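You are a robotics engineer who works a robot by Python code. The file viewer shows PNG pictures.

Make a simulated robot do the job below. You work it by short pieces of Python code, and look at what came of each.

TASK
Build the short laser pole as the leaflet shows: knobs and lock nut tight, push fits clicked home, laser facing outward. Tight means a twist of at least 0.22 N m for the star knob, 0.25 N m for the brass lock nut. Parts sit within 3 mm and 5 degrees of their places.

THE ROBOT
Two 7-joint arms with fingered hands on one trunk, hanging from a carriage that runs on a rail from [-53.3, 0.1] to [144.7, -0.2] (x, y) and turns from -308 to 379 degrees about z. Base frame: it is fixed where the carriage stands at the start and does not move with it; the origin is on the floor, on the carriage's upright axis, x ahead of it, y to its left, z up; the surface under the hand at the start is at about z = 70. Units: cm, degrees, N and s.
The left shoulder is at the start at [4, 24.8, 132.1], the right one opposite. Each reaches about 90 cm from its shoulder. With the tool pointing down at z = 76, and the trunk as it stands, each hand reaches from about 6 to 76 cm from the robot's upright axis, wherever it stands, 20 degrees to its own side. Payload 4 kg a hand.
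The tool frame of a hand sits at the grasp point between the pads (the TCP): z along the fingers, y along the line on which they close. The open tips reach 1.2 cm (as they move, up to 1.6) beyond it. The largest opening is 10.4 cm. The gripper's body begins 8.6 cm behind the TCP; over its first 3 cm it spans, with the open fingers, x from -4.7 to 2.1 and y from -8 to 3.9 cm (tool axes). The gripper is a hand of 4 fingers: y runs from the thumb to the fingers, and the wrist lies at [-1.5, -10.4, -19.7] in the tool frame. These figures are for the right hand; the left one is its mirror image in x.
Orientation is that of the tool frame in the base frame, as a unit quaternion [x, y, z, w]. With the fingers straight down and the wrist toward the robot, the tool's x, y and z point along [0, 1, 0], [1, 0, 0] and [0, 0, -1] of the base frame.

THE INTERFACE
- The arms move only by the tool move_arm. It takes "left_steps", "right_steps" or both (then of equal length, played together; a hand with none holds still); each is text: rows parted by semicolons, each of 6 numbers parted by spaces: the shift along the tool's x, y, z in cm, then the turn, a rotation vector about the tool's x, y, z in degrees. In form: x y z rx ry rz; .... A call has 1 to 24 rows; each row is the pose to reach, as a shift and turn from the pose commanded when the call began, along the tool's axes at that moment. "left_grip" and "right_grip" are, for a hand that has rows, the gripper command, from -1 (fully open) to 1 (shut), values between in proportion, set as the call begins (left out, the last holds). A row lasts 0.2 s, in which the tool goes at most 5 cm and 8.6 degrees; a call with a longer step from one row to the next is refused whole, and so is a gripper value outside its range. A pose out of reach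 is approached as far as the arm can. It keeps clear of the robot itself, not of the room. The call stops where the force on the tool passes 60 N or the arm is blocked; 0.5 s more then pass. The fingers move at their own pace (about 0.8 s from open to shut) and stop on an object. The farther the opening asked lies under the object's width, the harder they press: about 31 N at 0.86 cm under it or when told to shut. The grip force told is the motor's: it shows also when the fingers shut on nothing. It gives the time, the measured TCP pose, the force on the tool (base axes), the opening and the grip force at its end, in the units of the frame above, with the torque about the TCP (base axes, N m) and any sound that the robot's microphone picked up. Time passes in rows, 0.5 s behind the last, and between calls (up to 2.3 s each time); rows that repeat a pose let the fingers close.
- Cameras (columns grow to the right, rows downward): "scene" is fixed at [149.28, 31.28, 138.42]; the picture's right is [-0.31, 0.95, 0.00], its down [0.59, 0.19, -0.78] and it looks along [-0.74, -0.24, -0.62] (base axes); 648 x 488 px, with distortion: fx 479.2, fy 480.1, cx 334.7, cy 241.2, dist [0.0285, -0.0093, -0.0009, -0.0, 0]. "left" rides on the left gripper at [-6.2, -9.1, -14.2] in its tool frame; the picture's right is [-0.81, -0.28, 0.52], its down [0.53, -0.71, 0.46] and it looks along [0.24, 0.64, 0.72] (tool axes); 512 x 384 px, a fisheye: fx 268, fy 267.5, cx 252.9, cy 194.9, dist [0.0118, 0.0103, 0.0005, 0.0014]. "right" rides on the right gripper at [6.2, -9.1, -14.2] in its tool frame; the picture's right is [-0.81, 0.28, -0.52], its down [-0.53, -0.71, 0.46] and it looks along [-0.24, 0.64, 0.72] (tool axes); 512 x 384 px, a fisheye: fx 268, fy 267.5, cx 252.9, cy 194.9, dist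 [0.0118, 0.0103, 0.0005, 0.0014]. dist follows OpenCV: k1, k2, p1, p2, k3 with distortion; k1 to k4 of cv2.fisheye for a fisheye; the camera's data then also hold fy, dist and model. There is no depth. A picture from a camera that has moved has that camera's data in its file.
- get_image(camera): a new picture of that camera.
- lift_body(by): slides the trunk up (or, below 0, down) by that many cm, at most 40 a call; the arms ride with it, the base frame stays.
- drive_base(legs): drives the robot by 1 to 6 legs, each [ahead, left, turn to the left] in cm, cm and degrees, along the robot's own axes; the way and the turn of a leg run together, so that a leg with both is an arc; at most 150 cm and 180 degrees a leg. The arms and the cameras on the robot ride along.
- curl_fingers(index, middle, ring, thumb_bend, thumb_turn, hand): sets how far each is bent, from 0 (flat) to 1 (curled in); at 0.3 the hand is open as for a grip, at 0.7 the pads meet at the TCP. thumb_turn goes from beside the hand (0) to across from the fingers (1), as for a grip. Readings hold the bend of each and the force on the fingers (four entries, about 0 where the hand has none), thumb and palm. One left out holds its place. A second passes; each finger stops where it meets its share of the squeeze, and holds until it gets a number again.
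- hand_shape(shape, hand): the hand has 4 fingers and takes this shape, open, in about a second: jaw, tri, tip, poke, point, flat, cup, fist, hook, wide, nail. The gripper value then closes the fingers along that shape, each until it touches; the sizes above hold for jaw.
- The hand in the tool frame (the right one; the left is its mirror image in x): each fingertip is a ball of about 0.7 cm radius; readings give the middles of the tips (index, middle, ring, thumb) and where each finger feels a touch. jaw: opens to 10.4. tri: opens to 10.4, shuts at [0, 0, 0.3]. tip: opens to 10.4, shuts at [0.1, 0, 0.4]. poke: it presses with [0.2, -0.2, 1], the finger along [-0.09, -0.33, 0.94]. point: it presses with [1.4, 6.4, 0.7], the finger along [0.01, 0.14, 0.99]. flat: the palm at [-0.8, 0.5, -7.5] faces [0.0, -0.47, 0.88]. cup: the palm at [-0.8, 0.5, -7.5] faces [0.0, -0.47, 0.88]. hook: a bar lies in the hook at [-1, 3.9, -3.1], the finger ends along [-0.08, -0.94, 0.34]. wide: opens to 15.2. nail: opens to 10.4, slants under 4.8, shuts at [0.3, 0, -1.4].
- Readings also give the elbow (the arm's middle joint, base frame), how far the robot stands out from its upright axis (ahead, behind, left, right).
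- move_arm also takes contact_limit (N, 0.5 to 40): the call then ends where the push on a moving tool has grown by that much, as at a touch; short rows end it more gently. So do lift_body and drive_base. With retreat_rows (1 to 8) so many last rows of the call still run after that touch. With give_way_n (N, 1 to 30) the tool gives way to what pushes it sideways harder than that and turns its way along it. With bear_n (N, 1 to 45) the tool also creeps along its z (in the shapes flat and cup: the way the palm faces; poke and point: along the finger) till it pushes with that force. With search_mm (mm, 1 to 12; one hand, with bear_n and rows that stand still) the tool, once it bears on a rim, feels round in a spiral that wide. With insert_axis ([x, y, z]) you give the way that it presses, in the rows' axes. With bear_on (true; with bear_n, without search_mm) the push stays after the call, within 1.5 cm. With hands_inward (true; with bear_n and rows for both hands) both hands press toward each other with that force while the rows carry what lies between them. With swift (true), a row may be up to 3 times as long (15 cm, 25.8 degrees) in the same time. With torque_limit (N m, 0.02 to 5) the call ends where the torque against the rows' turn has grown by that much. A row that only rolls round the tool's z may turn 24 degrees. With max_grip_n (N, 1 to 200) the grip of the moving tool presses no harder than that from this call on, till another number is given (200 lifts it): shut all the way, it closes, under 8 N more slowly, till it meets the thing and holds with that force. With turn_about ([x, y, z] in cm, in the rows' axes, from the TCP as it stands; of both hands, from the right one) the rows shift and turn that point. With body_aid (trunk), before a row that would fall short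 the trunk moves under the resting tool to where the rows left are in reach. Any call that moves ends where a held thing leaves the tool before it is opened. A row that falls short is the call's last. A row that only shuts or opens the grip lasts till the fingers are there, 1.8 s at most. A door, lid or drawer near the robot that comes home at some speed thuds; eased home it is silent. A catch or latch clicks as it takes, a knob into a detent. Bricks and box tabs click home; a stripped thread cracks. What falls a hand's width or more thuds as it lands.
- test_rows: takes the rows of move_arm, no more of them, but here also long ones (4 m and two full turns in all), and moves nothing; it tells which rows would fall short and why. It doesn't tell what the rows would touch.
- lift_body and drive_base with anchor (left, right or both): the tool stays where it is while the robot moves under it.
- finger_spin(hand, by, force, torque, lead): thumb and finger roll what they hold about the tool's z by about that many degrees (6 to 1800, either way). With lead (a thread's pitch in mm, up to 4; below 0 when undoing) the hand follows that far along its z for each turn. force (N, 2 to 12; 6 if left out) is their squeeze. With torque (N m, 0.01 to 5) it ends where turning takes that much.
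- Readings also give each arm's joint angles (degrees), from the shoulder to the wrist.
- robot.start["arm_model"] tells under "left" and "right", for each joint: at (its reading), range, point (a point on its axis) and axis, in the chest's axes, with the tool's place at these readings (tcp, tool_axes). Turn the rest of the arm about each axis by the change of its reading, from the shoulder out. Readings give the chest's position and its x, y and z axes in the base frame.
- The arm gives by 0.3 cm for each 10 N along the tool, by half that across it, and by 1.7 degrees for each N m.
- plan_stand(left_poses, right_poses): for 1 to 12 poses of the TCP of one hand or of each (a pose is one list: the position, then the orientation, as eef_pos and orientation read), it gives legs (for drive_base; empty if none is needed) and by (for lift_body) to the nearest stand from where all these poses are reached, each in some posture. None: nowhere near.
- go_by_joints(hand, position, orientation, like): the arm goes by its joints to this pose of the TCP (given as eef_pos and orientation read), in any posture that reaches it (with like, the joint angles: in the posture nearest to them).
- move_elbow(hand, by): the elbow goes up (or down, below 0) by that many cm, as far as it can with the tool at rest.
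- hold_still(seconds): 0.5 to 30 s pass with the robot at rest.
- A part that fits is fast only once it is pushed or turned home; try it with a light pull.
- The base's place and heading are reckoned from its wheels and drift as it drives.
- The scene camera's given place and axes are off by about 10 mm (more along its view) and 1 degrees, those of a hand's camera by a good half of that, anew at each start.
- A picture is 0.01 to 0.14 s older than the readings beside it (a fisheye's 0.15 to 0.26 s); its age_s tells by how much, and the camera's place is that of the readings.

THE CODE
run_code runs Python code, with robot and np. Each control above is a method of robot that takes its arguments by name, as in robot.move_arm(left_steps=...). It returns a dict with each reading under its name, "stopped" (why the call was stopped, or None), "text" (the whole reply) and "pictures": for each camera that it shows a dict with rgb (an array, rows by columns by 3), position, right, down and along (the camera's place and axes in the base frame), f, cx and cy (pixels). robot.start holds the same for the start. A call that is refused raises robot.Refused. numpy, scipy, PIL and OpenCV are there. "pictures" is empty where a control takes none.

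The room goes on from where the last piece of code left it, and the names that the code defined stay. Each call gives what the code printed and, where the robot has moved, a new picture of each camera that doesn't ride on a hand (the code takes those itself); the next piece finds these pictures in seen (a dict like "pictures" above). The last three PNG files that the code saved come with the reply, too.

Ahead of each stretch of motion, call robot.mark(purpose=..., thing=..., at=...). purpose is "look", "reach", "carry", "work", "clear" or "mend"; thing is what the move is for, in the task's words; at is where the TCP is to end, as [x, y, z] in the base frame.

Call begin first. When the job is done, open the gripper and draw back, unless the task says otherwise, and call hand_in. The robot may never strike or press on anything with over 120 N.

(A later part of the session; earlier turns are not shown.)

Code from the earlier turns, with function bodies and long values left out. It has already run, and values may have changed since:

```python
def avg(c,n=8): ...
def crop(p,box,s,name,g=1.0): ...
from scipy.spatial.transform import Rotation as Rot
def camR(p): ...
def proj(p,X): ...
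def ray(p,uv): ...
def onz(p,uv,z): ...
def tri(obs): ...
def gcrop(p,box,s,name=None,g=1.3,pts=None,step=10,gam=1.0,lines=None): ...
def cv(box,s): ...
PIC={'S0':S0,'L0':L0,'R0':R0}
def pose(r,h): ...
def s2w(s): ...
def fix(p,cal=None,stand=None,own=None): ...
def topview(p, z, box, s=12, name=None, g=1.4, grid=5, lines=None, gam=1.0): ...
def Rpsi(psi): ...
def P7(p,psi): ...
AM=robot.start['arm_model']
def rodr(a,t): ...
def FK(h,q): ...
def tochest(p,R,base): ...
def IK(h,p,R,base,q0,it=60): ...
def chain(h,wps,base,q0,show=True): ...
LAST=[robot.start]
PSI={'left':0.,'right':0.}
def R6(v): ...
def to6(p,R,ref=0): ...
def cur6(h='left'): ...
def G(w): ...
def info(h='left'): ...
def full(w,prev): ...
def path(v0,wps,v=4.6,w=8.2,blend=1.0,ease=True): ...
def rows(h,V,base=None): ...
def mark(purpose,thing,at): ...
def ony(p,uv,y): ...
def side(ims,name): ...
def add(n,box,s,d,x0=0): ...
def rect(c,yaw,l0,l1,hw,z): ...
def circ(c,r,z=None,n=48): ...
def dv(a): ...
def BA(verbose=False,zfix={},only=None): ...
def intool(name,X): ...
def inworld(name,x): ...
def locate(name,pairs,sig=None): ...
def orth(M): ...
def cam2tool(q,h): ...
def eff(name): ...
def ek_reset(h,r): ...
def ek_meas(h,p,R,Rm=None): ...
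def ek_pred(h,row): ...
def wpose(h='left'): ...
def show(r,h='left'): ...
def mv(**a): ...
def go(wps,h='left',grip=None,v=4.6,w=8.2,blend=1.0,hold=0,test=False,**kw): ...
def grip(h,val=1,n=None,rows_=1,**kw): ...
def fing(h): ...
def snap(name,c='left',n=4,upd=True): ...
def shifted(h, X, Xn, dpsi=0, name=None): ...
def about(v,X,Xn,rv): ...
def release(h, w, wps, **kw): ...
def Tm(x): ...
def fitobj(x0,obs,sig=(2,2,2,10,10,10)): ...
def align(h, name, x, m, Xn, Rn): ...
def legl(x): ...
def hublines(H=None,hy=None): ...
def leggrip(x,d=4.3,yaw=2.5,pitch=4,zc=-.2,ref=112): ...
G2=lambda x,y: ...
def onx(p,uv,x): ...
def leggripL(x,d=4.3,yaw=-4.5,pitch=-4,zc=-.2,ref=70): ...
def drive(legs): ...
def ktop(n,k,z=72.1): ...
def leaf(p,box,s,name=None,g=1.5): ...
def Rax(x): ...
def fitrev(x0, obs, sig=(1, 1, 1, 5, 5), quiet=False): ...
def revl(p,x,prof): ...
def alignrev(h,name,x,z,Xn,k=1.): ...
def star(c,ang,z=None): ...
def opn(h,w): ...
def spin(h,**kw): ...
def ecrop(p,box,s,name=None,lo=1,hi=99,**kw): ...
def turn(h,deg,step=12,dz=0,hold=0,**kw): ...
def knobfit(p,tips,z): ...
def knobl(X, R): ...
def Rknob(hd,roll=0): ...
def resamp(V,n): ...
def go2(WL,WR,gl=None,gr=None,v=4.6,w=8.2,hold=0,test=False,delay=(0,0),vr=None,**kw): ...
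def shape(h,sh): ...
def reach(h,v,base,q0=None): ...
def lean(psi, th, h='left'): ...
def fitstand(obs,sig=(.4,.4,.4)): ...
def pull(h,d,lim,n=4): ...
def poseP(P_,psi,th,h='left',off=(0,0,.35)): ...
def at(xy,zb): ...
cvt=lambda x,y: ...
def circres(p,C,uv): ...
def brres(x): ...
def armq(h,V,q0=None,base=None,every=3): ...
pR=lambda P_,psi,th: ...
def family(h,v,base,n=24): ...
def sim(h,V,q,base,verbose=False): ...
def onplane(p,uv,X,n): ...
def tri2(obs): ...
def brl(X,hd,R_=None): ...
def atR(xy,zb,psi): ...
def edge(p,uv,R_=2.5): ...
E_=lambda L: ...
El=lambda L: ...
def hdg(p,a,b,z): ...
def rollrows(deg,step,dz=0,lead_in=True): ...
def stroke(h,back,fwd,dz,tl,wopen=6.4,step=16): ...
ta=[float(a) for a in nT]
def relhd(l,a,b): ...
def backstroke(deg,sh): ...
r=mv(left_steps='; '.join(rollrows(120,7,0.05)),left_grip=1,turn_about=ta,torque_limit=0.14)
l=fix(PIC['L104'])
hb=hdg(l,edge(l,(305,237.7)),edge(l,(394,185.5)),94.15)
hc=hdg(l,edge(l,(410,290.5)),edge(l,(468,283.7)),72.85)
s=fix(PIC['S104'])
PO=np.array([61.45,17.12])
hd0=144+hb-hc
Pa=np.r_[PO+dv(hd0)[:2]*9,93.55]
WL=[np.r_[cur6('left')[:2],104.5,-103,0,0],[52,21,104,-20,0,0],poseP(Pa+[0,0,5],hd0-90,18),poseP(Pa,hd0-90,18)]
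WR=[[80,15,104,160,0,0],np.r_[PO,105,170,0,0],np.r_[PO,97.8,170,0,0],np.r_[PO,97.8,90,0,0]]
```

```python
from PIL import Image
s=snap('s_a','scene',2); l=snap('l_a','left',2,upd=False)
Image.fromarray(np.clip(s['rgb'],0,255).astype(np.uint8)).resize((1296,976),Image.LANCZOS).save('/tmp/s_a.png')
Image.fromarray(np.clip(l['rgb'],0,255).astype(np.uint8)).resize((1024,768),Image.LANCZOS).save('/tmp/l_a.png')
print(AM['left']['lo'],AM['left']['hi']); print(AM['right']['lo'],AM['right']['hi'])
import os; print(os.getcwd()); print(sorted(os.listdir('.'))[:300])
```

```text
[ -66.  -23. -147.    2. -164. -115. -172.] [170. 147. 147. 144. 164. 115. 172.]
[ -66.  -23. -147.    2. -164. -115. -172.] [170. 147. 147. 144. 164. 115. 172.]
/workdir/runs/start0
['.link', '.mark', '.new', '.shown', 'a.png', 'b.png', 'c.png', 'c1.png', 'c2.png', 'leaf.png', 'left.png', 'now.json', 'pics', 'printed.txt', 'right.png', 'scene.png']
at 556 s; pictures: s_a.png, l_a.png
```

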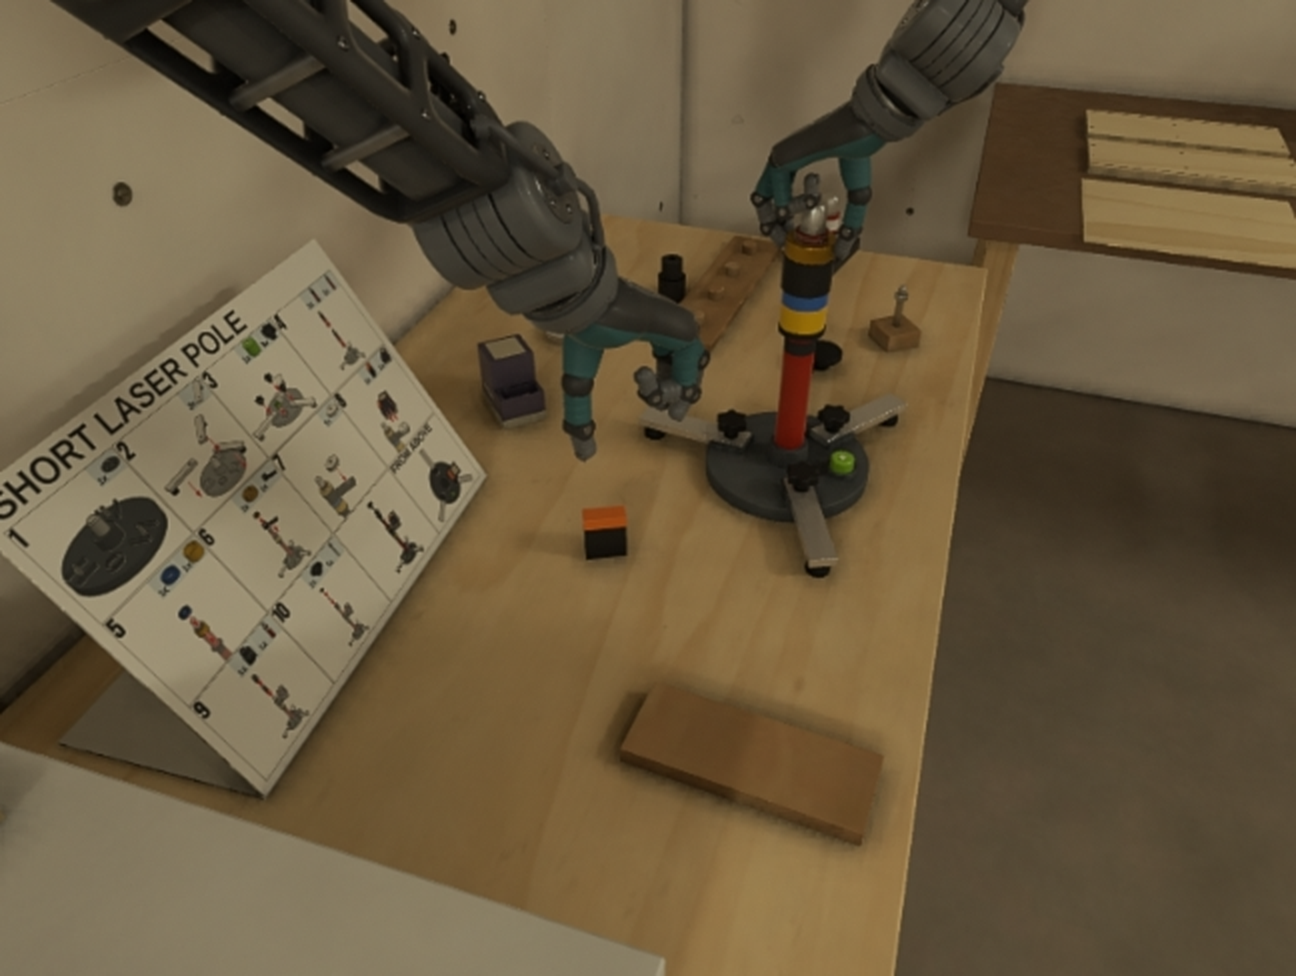

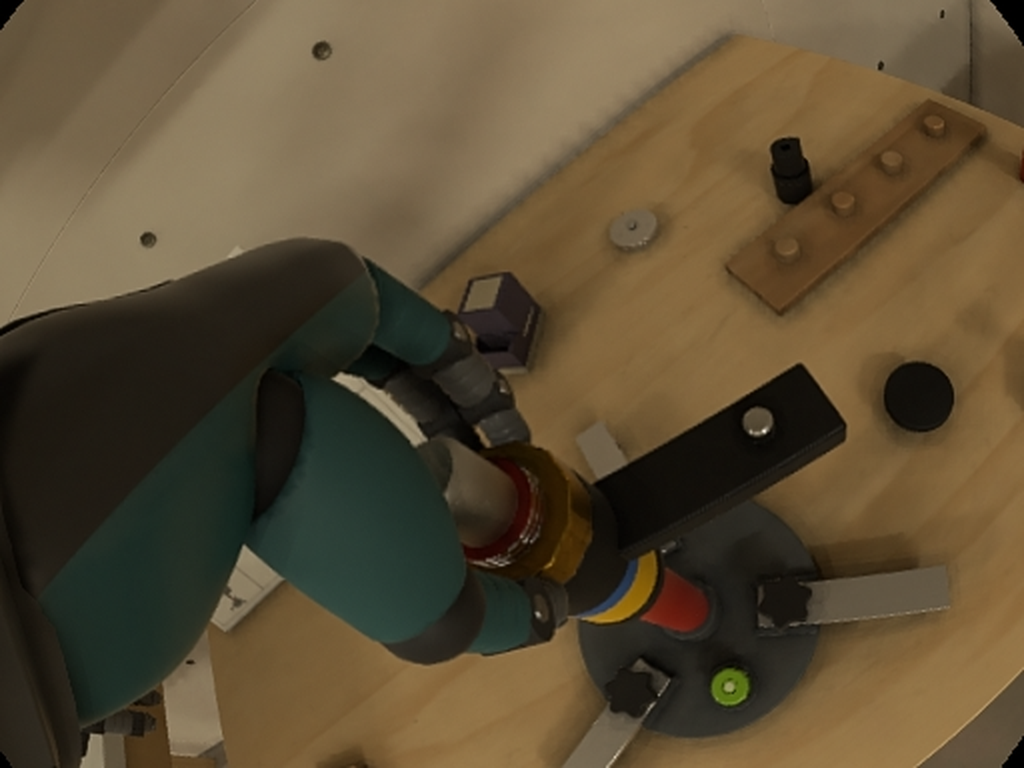

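```python
PO=np.array([61.45,17.12]); hd0=168.1
Pa=np.r_[PO+9.0*dv(hd0)[:2],93.55]
for th in(-18,-12,0):
    vL=poseP(Pa,hd0+90-360,th); 
    WL=[[61.0,17.15,100.3,-102.5,0,0],np.r_[vL[:2]+[1.0,-.2],100.0,vL[3:]],vL]
    print(th,vL); go(WL,'left',test=True)
vL=poseP(Pa,hd0+90-360,-18); WL=[[61.0,17.15,100.3,-102.5,0,0],np.r_[vL[:2]+[1.0,-.2],100.0,vL[3:]],vL]
armq('left',path(cur6('left'),WL),every=2)
WR=[[78,14,104.5,150,0,0],[PO[0],PO[1],105,150,0,0],[PO[0],PO[1],97.8,150,0,0],[PO[0],PO[1],97.8,70,0,0]]
armq('right',path(cur6('right'),WR),every=3)
print(R6(vL).apply([0,0,-10]))
```

```text
-18 [  52.54   19.     93.88 -101.9    -3.71  -17.61]
5 rows: every row is in reach
-12 [  52.57   18.99   93.89 -101.9    -2.47  -11.74]
4 rows: every row is in reach
0 [  52.64   18.98   93.9  -101.9     0.      0.  ]
4 rows: every row is in reach
[  60.   17.   99. -103.   -1.   -2.] q [  63.   26. -118.  110.   90.  -69. -108.] err 0.0 el [ 32.  31. 136.]
[  54.   19.   99. -102.   -3.  -16.] q [  52.   47. -106.  114.   87.  -71. -131.] err 0.0 el [ 22.  24. 135.]
[  53.   19.   94. -102.   -4.  -18.] q [  42.   47.  -99.  105.   85.  -71. -141.] err 0.0 el [ 22.  21. 132.]
[ 91.  11.  97. 150.  -0.  -0.] q [-34.  79. -48. 129. -25. -16.  46.] err 0.0 el [124.  -0. 143.]
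[ 79.  14. 104. 150.  -0.  -0.] q [-11.  65. -66. 141.  -4. -41.  24.] err 0.0 el [121.   1. 135.]
[ 66.  16. 105. 150.   0.   0.] q [ -3.  36. -71. 133.  -2. -62.  17.] err 0.0 el [110.   3. 123.]
[ 61.  17.  98. 139.   0.   0.] q [ -8.  24. -70. 116. -15. -57.  26.] err 0.0 el [104.  -0. 120.]
[ 61.  17.  98. 115.   0.   0.] q [-18.  17. -67. 113. -37. -64.  48.] err 0.0 el [100.  -5. 120.]
[61. 17. 98. 90.  0.  0.] q [-23.   9. -66. 108. -51. -75.  69.] err 0.0 el [ 95.  -8. 120.]
[61. 17. 98. 70.  0.  0.] q [-25.   1. -64. 102. -59. -84.  83.] err 0.0 el [ 91.  -9. 121.]
[-3.02  0.64  9.51]
at 556 s; pictures: scene
```

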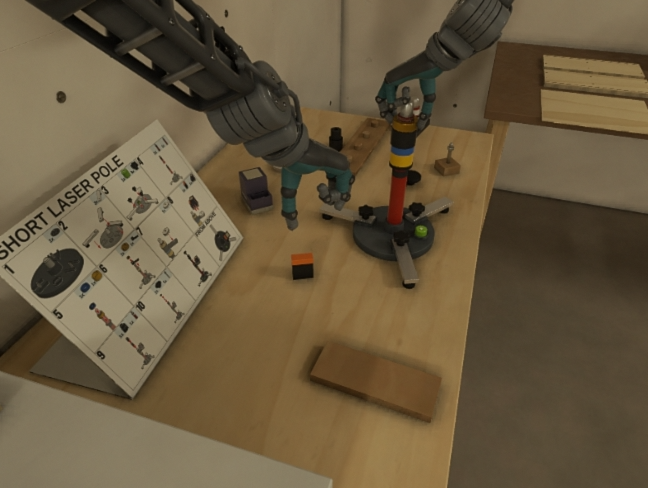

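```python
mark('mend','bracket',vL)
opn('left',6.4)
WR=[[80,14,103.5,150,0,0],[69,16.5,105,150,0,0]]
r=go2(WL,WR,hold=2,v=3.2,vr=4.6)
fing('left')
l=snap('l_b','left',3); s=snap('s_b','scene',2); rr=snap('r_b','right',3)
X0=np.r_[61.45,17.08,92.85]
gcrop(l,(150,120,450,384),3.5,'a.png',g=1.6,lines=[proj(l,q) for q in brl(X0,168.1)],step=20)
gcrop(rr,(0,100,400,384),2.8,'b.png',g=1.6,lines=[proj(rr,q) for q in brl(X0,168.1)],step=20)
```

```text
t 556.7 stop: None | est [  61.25   17.03   97.8  -102.95   -0.06    0.07] meas [  61.23   16.98   97.81 -102.95   -0.1     0.13] F [0.81, 0.32, -0.1] T [-0.04, 0.0, -0.03] w 6.52 gf 0.0
t 558.7 stop: None | est [  52.58   18.97   93.87 -101.98   -3.72  -17.57] meas [  52.64   18.91   93.85 -102.19   -3.71  -17.43] F [0.1, 0.11, 0.03] T [0.03, -0.04, 0.0] w 6.52 gf 0.1
t 558.7 stop: None | est [ 69.    16.32 105.09 150.2    0.02   0.07] meas [ 69.01  16.26 105.13 150.12  -0.1   -0.06] F [0.04, -0.29, -0.14] T [-0.02, 0.02, 0.01] w 6.54 gf 0.1
   tips [[-0.93, 3.92, 0.39], [0.82, 3.81, 0.42], [2.53, -0.68, -5.59], [0.01, -4.15, 0.3]] ff [0.0, 0.0, 0.0, 0.1, 0.0, 0.0] touch None
at 559 s; pictures: scene, a.png, b.png
```

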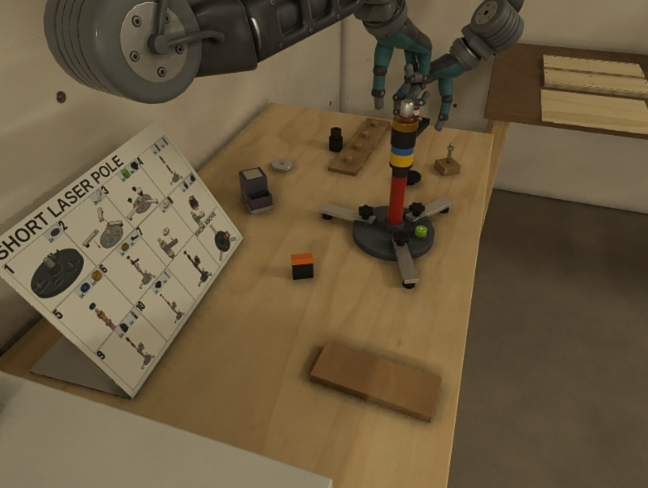

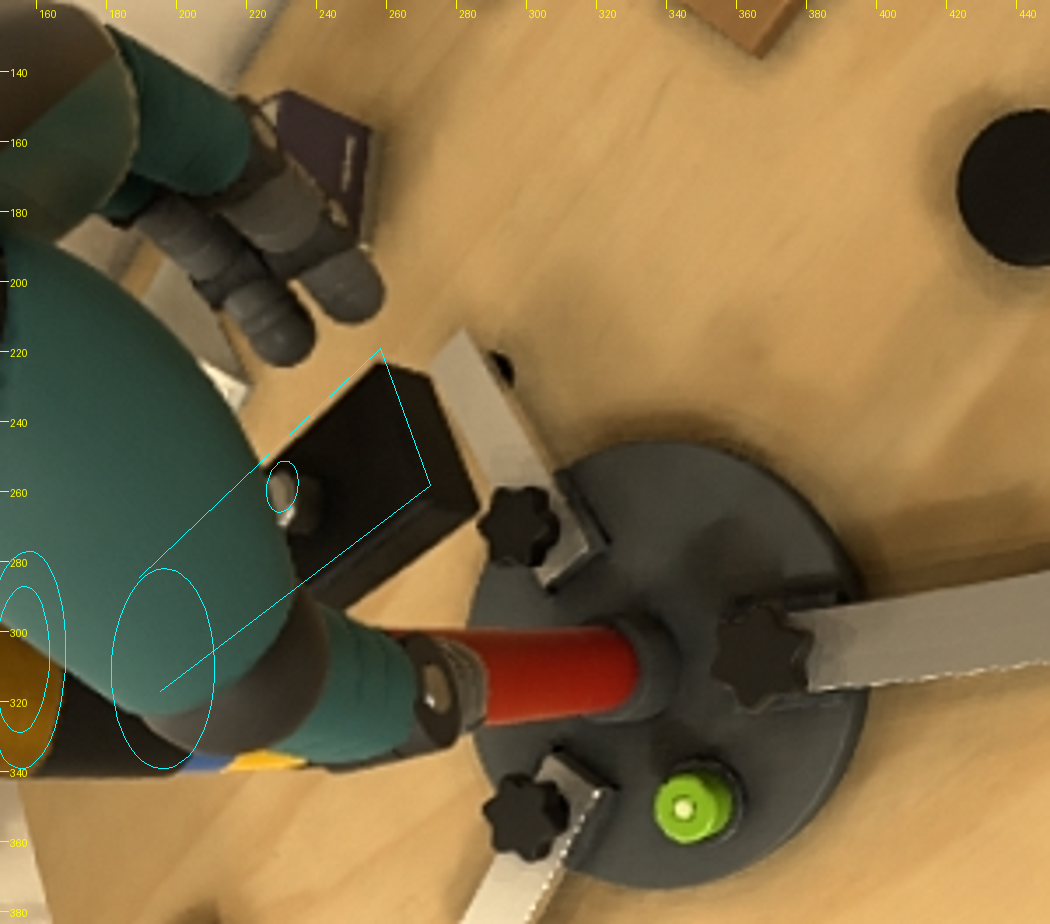

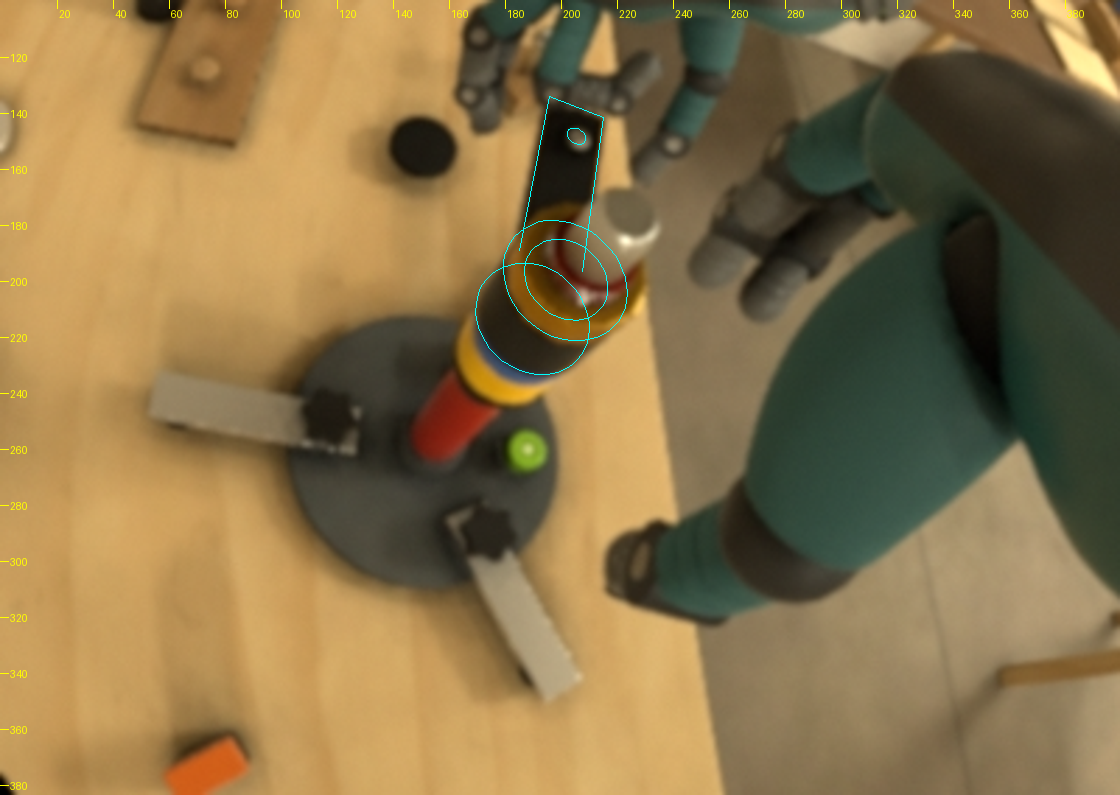

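```python
def linefit(p,a,b,z,n=9,R_=2.5):
    U=np.array([edge(p,np.array(a)+(np.array(b)-np.array(a))*t,R_) for t in np.linspace(0,1,n)])
    X=onz(p,U,z)[:,:2]; c=X.mean(0); u=np.linalg.svd(X-c)[2][0]
    if u@(X[-1]-X[0])<0: u=-u
    nn=np.array([-u[1],u[0]])
    return round(float(np.degrees(np.arctan2(u[1],u[0]))%360),2), round(float((c-PO)@nn),2), round(float(np.std((X-c)@nn)),3)
print('L arm top -y',linefit(l,(228,250),(255,225.5),94.17))
print('L arm bot +y',linefit(l,(250,289),(283,267),92.85))
print('L legC',linefit(l,(385,293),(448,283.5),72.6),linefit(l,(385,316),(448,308.5),72.6))
print('R arm',linefit(rr,(187,176),(195,140),94.17),linefit(rr,(210,164),(214,146),94.17))
print('R legB',linefit(rr,(104,239.5),(62,233.5),72.6),linefit(rr,(100,254.5),(66,250),72.6))
print('R legA',linefit(rr,(184,302),(205,338),72.6),linefit(rr,(170,308),(191,343),72.6))
gcrop(l,(200,200,500,384),4,'a.png',g=1.6,step=10)
gcrop(rr,(40,120,250,360),4.5,'b.png',g=1.6,step=10)
```

```text
L arm top -y (167.9, 1.31, 0.007)
L arm bot +y (167.03, -1.38, 0.009)
L legC (144.12, 1.16, 0.011) (143.4, -1.55, 0.014)
R arm (167.47, 1.69, 0.014) (168.29, -1.46, 0.006)
R legB (264.62, -1.73, 0.05) (267.7, 0.54, 0.148)
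R legA (23.29, 1.62, 0.051) (23.41, -1.4, 0.042)
at 559 s; pictures: a.png, b.png
```

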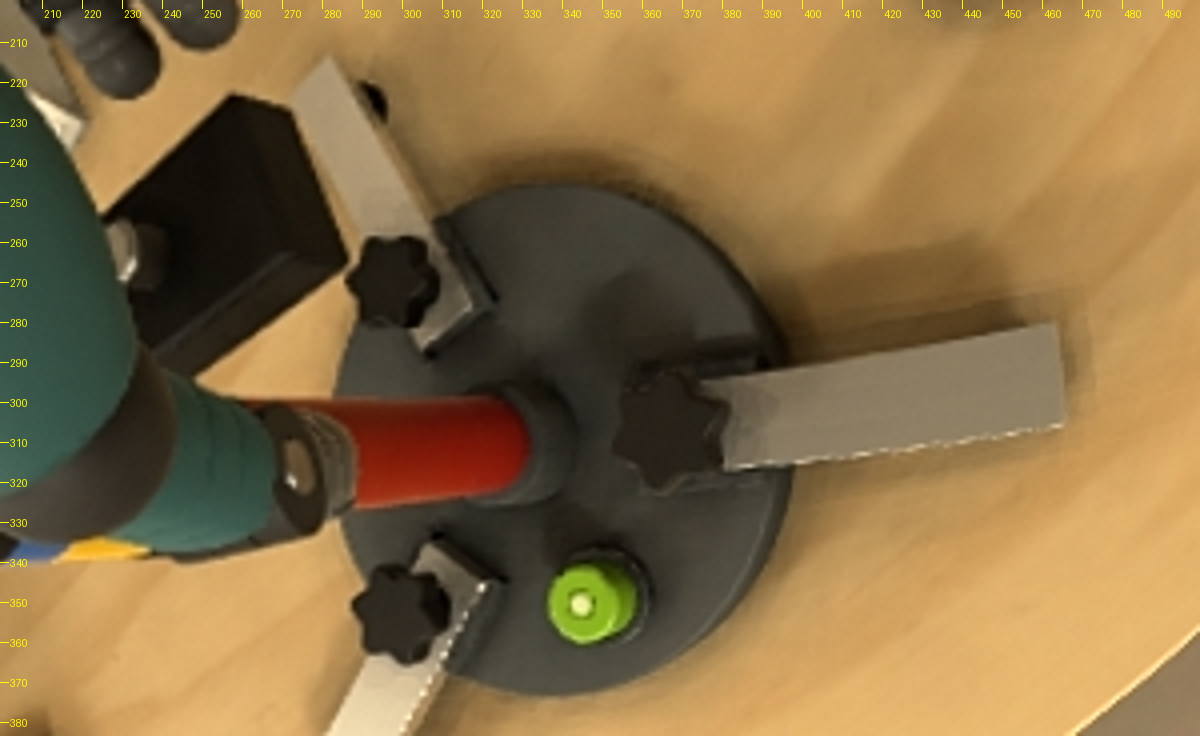

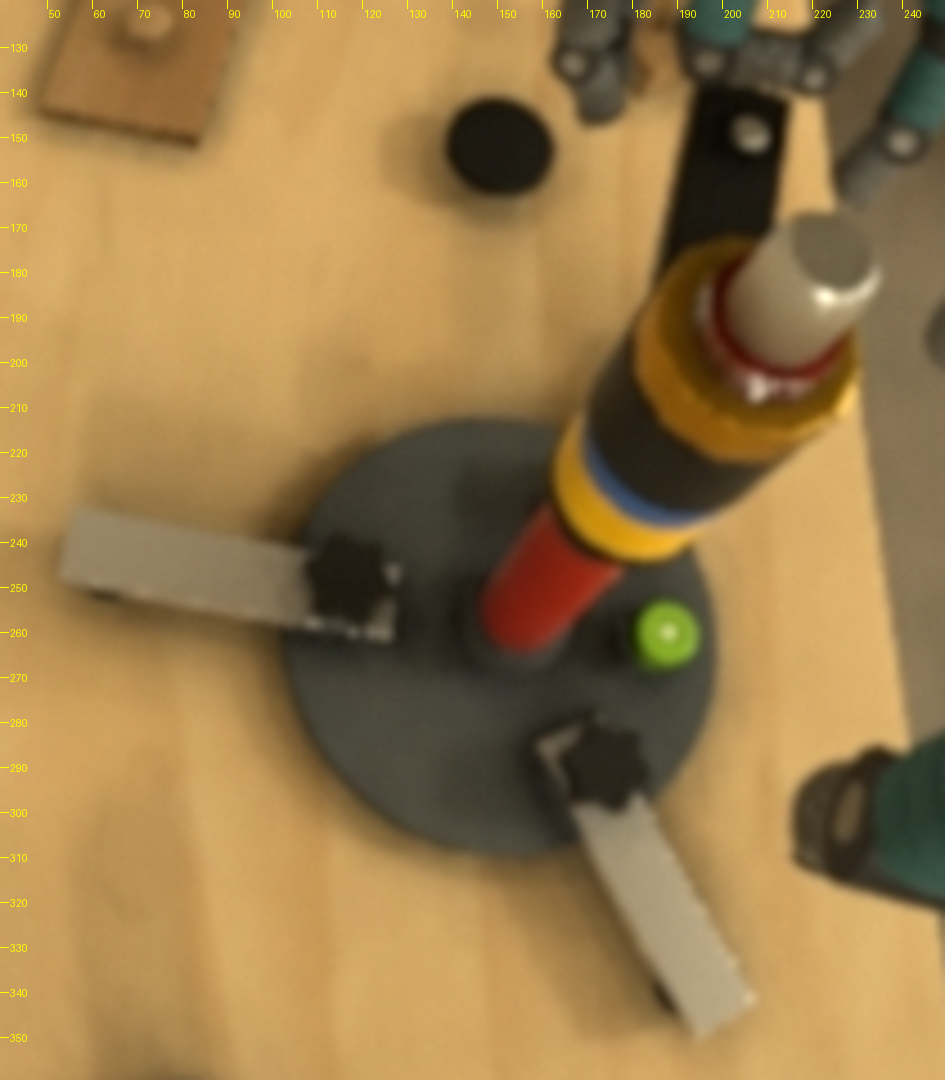

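```python
def arc(v,da,C=PO):
    D=Rot.from_euler('z',da,degrees=True); P_=np.r_[C,0]+D.apply(v[:3]-np.r_[C,0]); return to6(P_,D*R6(v),v[3]+da)
c=cur6('left'); mark('mend','bracket',arc(c,6.4))
grip('left',1,12)
c=cur6('left'); V=[arc(c,a) for a in (1.5,3.5,5.3,6.4,6.4,6.4)]
r=mv(left_steps=rows('left',V),contact_limit=9); show(r,'left'); fing('left')
l=snap('l_c','left',3); rr=snap('r_c','right',3)
gcrop(l,(200,180,500,384),4,'a.png',g=1.6,step=10,lines=[proj(l,q) for q in brl(X0,173.8)])
gcrop(rr,(40,110,250,360),4.5,'b.png',g=1.6,step=10,lines=[proj(rr,q) for q in brl(X0,173.8)])
```

```text
t 561.0 stop: None | est [  52.56   18.95   93.88 -102.04   -3.72  -17.53] meas [  52.62   18.87   93.81 -102.19   -3.71  -17.43] F [0.11, -0.38, 0.11] T [-0.02, 0.0, -0.03] w 2.49 gf 12.1
   tips [[-0.81, 1.72, 0.36], [0.74, 1.76, 0.37], [2.47, -0.72, -6.12], [0.01, -2.24, 0.35]] ff [5.8, 6.1, 0.0, 0.0, 11.0, 0.0] touch [[-0.76, 1.3, 0.4], [0.86, 1.25, 0.43], None, [0.02, -1.64, 0.29]]
t 562.3 stop: None | est [ 52.41  17.97  93.89 -95.61  -1.79 -17.79] meas [ 52.39  18.06  93.9  -95.43  -1.99 -17.64] F [-0.54, 1.03, -0.32] T [0.05, 0.01, -0.03] w 2.31 gf 12.0
   tips [[-0.92, 1.56, 0.33], [0.93, 1.67, 0.33], [2.47, -0.37, -6.58], [0.13, -2.24, 0.36]] ff [5.4, 5.7, 0.0, 0.0, 11.7, 0.1] touch [[-0.69, 1.24, 0.38], [0.9, 1.21, 0.38], None, [0.14, -1.75, 0.37]]
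at 562 s; pictures: scene, a.png, b.png
```

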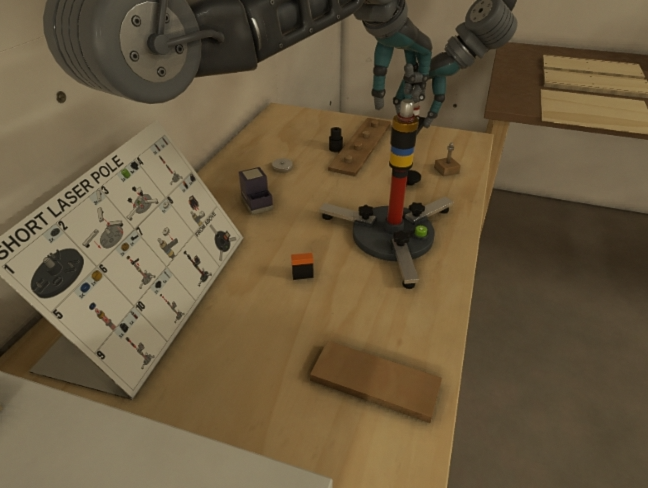

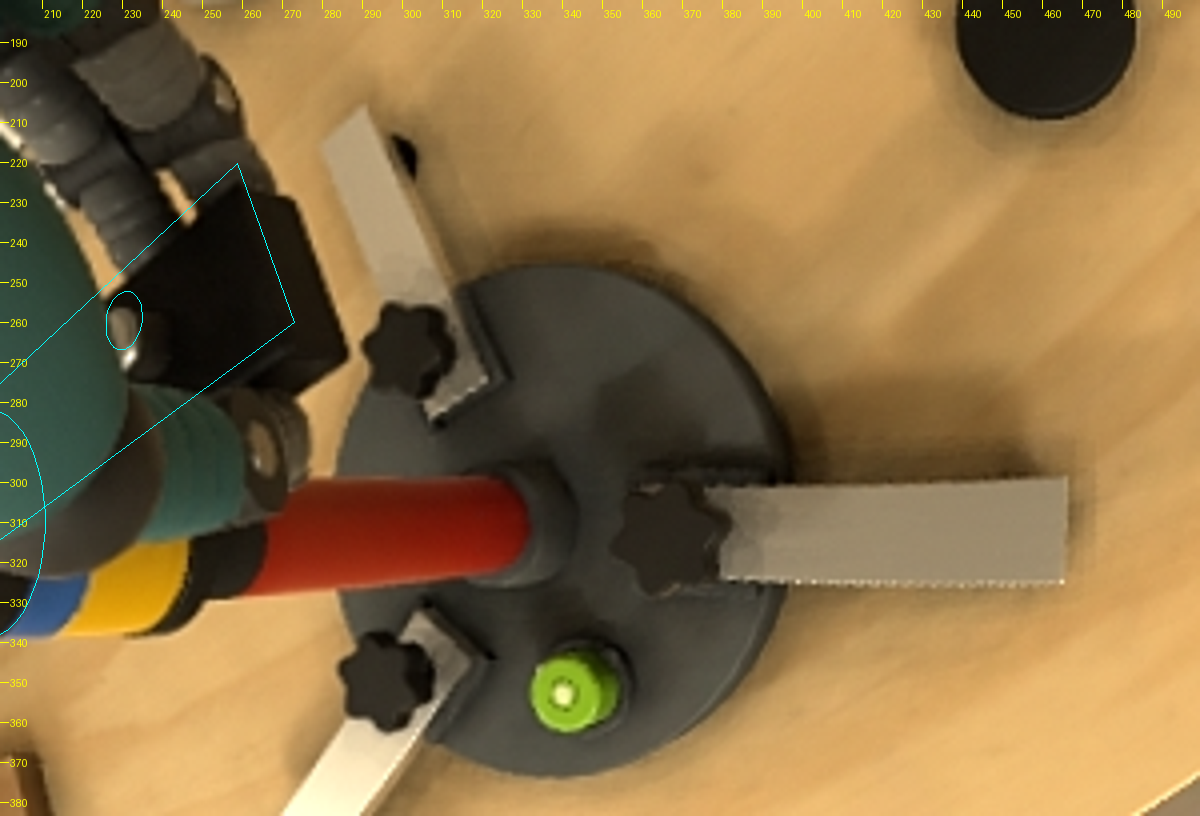

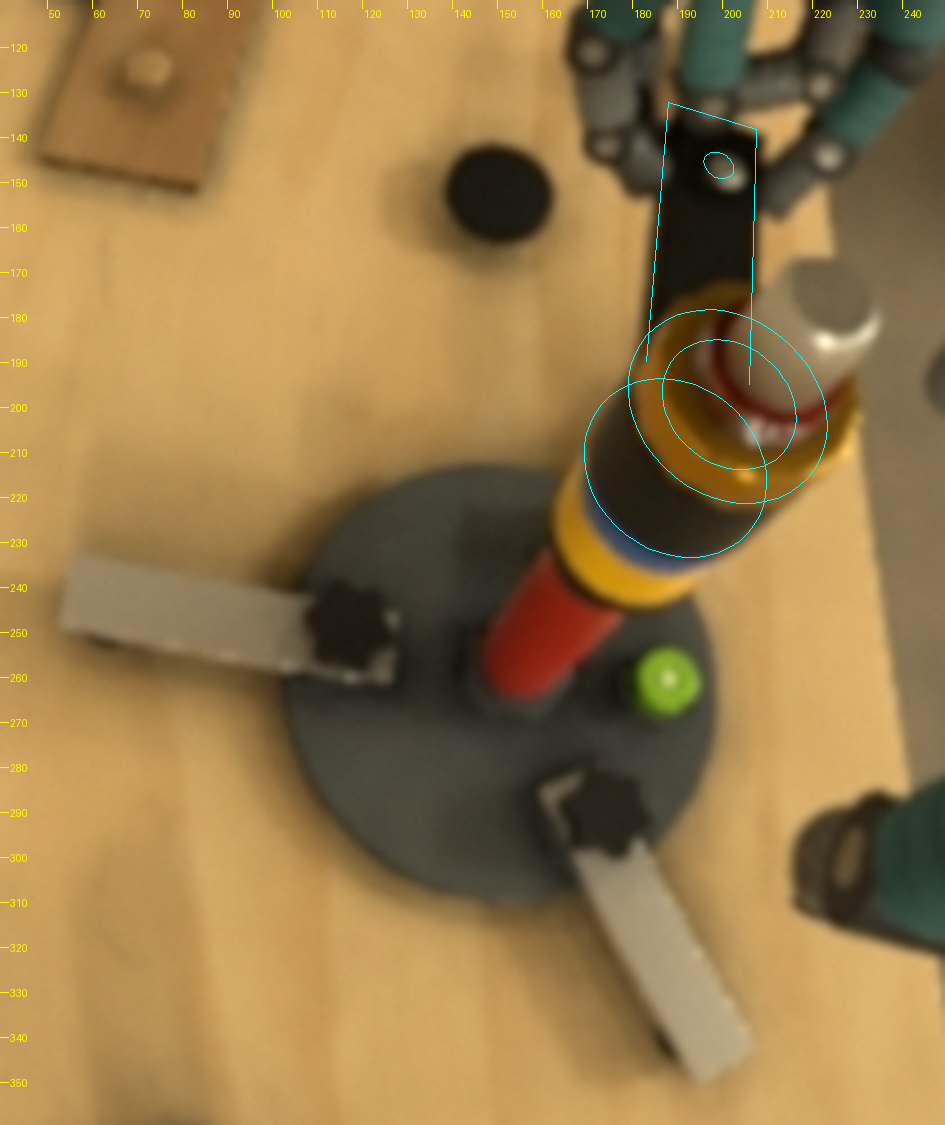

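```python
print('R arm',linefit(rr,(183.5,178),(186,156),94.17),linefit(rr,(208,169),(208,157),94.17))
print('L legC',linefit(l,(385,301),(460,299),72.6),linefit(l,(385,324),(460,325),72.6))
print('L arm',linefit(l,(229,249.5),(258,226),94.17), 'end',linefit(l,(274,233),(285,264),92.85))
a_=gcrop(fix(PIC['r_b']),(160,130,245,250),7,None,g=1.7,step=10); b_=gcrop(rr,(160,130,245,250),7,None,g=1.7,step=10)
im=Image.new('RGB',(a_.width*2,a_.height)); im.paste(a_,(0,0)); im.paste(b_,(a_.width,0)); im.save('a.png')
print(onz(rr,np.array([[224.5,175.5]]),101.55), onz(fix(PIC['r_b']),np.array([[224.5,175.5]]),101.55))
```

```text
R arm (172.72, 1.69, 0.011) (172.69, -1.39, 0.014)
L legC (143.66, 1.24, 0.022) (143.34, -1.56, 0.032)
L arm (173.42, 1.33, 0.066) end (82.46, 10.48, 0.007)
[ 61.6   17.15 101.55] [ 61.61  17.13 101.55]
at 562 s; pictures: a.png
```

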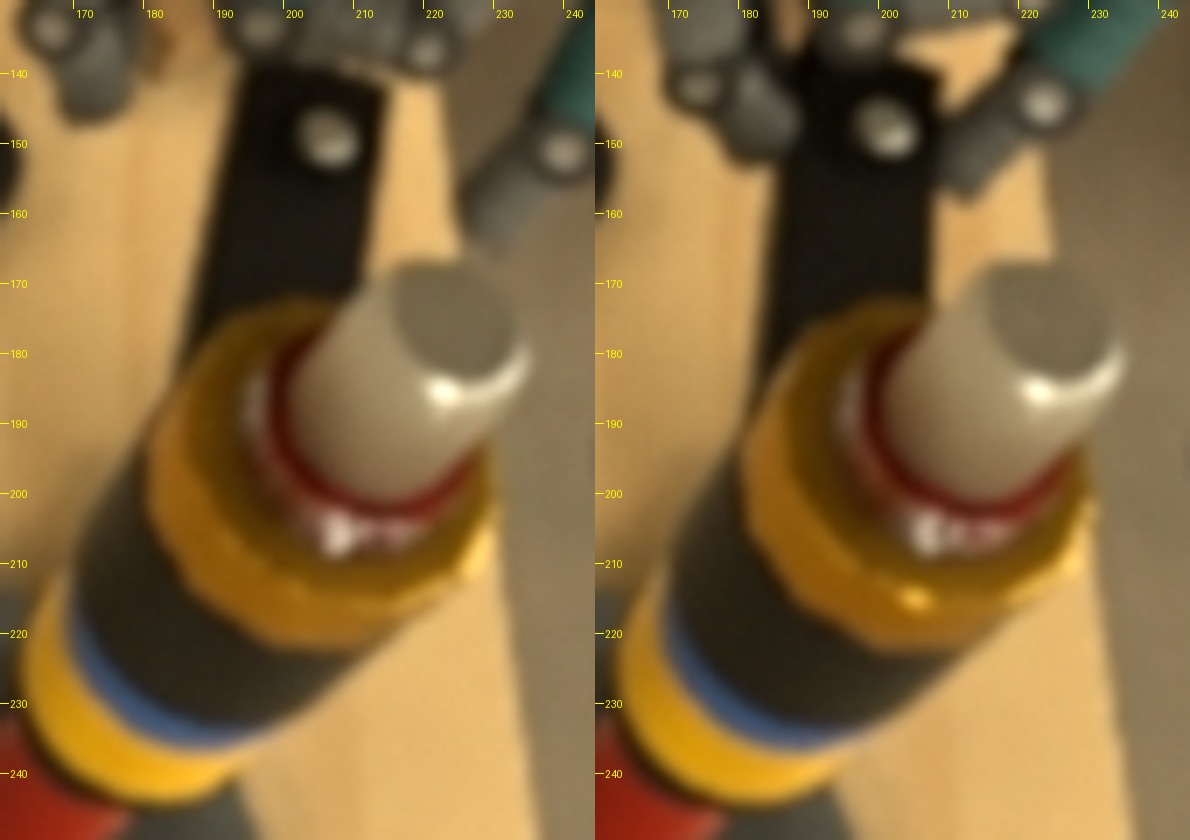

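```python
vN=np.array([61.5,17.15,97.6,150,0,0]); mark('reach','brass lock nut',vN)
WL=[arc(cur6('left'),1.3)]; WR=[[61.9,17.1,104.6,150,0,0],[61.5,17.15,101,150,0,0],vN]
go2(WL,WR,test=True,v=3.5)
r=go2(WL,WR,v=3.5,hold=1); fing('right')
rr=snap('r_d','right',2)
gcrop(rr,(100,120,400,384),3.5,'b.png',g=1.6,step=20,lines=[proj(rr,circ([61.5,17.15,z],2.42)) for z in(96.5,98.1)])
```

```text
5 rows: every row is in reach
t 563.7 stop: None | est [ 52.34  17.81  93.88 -94.32  -1.45 -17.82] meas [ 52.18  17.91  93.79 -94.39  -1.6  -17.79] F [-0.7, 1.3, -0.2] T [0.02, 0.01, -0.04] w 2.31 gf 11.9
t 563.7 stop: None | est [ 61.48  17.14  97.57 150.03  -0.02   0.  ] meas [ 61.42  17.15  97.49 150.12  -0.06   0.1 ] F [-0.1, 0.3, 0.1] T [-0.01, 0.0, -0.03] w 6.54 gf 0.0
   tips [[0.82, 4.04, 0.41], [-0.81, 4.03, 0.41], [-2.5, -0.72, -5.42], [-0.04, -4.12, 0.33]] ff [0.0, 0.0, 0.0, 0.0, 0.0, 0.0] touch None
at 564 s; pictures: scene, b.png
```

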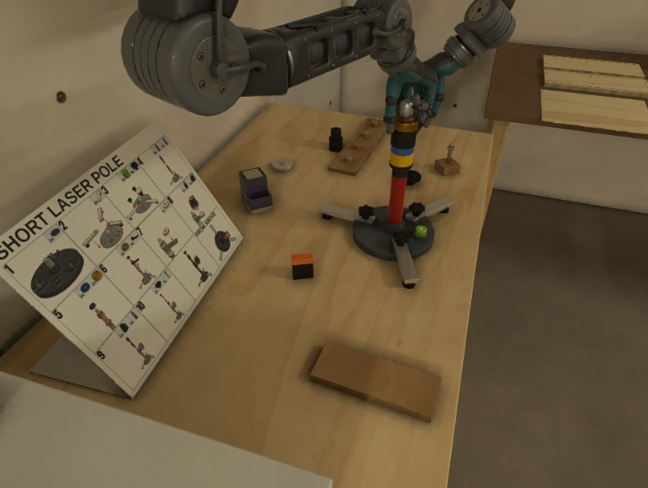

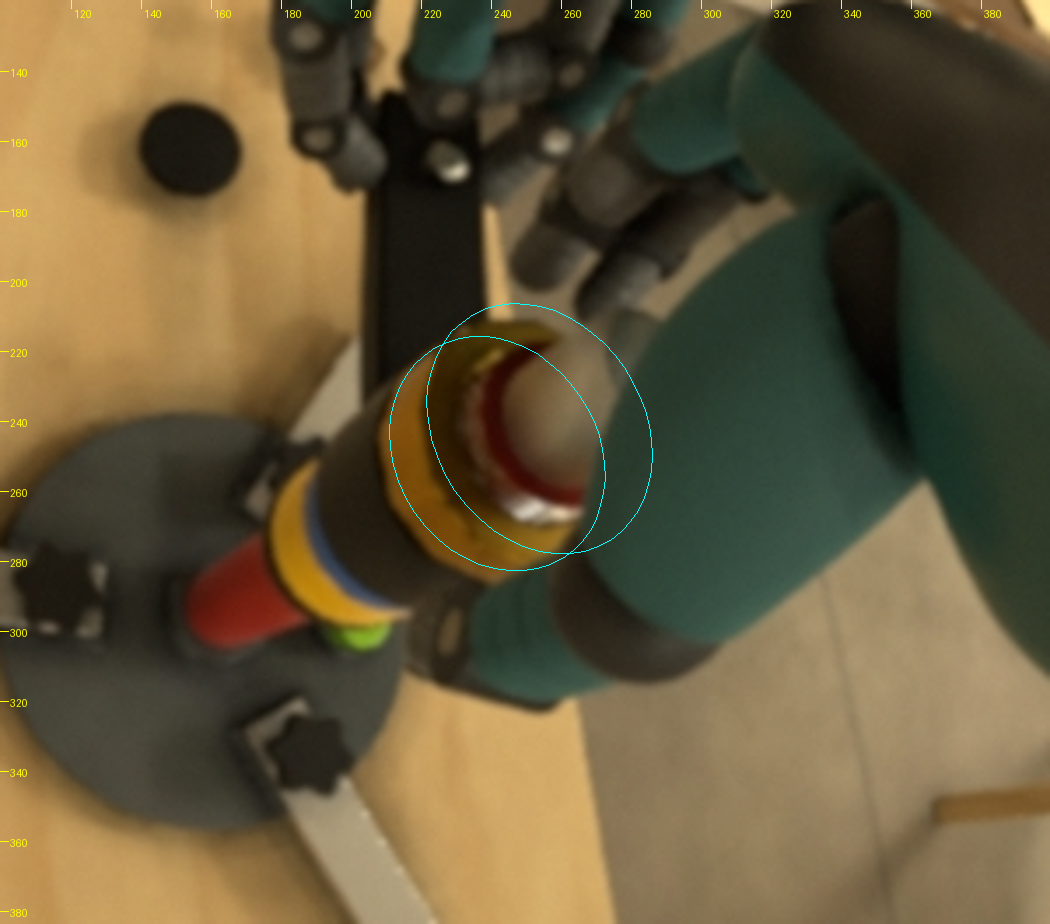

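```python
mark('work','brass lock nut',vN)
grip('right',1,14)
r=turn('right',48,step=4,torque_limit=0.32); fing('right'); show(r,'left'); fing('left')
print(r['text'].split('\n')[0])
```

```text
t 565.4 stop: None | est [ 61.47  17.13  97.55 150.05  -0.04   0.02] meas [ 61.45  17.13  97.5  150.12  -0.06   0.1 ] F [-0.34, 0.08, 0.03] T [0.0, -0.04, 0.03] w 4.32 gf 13.6
   tips [[0.9, 2.69, 0.32], [-0.86, 2.82, 0.24], [-2.51, -0.65, -6.15], [-0.01, -3.01, 0.34]] ff [6.1, 6.7, 0.0, 0.0, 12.6, 0.0] touch [[0.62, 2.35, 0.41], [-0.66, 2.45, 0.35], None, [-0.01, -2.51, 0.29]]
t 568.5 stop: stopped in row 7 (right hand): the torque grew by the amount asked; the commanded pose is now the measured one | est [ 61.68  17.42  97.4  127.32   0.29  -0.14] meas [ 61.68  17.42  97.4  127.32   0.29  -0.14] F [2.8, -0.1, 1.0] T [-0.03, -0.02, 0.36] w 4.12 gf 13.6
    {'stopped in row 7 (right hand)': 'the torque grew by the amount asked; the commanded pose is now the measured one'}
   tips [[0.81, 2.75, 0.39], [-0.92, 2.66, 0.41], [-2.49, -0.41, -6.45], [-0.01, -3.01, 0.34]] ff [8.0, 5.0, 0.0, 0.2, 14.9, 0.0] touch [[0.7, 2.31, 0.37], [-0.69, 2.18, 0.45], None, [0.14, -2.46, 0.24]]
t 568.5 stop: stopped in row 7 (right hand): the torque grew by the amount asked; the commanded pose is now the measured one | est [ 52.34  17.81  93.88 -94.32  -1.45 -17.82] meas [ 52.3   17.93  93.9  -94.51  -1.62 -17.79] F [-0.3, 1.2, 0.1] T [0.02, 0.01, -0.07] w 2.31 gf 12.3
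    {'stopped in row 7 (right hand)': 'the torque grew by the amount asked; the commanded pose is now the measured one'}
   tips [[-0.92, 1.56, 0.33], [0.93, 1.67, 0.33], [2.47, -0.37, -6.58], [0.13, -2.24, 0.36]] ff [5.1, 5.9, 0.1, 0.0, 12.5, 0.0] touch [[-0.77, 1.25, 0.41], [0.9, 1.21, 0.33], None, [0.15, -1.85, 0.31]]
t: 568.5
at 568 s; pictures: scene
```

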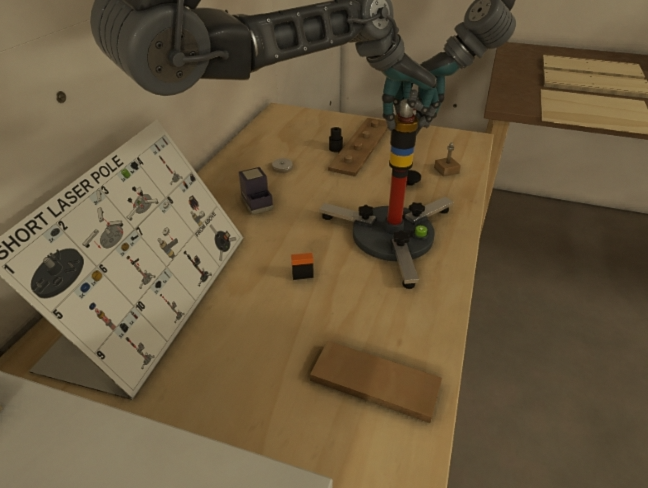

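```python
mark('clear','brass lock nut',cur6('right'))
opn('right',6.6); show(LAST[0],'left')
l=snap('l_e','left',3); rr=snap('r_e','right',3)
gcrop(l,(200,180,500,384),4,'a.png',g=1.6,step=10,lines=[proj(l,q) for q in brl(X0,173.8)])
gcrop(rr,(40,110,300,384),4,'b.png',g=1.6,step=10,lines=[proj(rr,q) for q in brl(X0,173.8)])
```

```text
t 569.8 stop: None | est [ 61.58  17.27  97.48 127.01   0.27  -0.08] meas [ 61.5   17.16  97.54 126.74   0.25  -0.04] F [0.7, 0.22, 0.16] T [0.02, -0.01, 0.04] w 6.61 gf 0.1
t 569.8 stop: None | est [ 52.34  17.81  93.88 -94.32  -1.45 -17.82] meas [ 52.4   17.9   93.8  -94.51  -1.62 -17.79] F [-0.61, 1.44, -0.17] T [0.03, 0.04, -0.07] w 2.31 gf 12.1
at 570 s; pictures: scene, a.png, b.png
```

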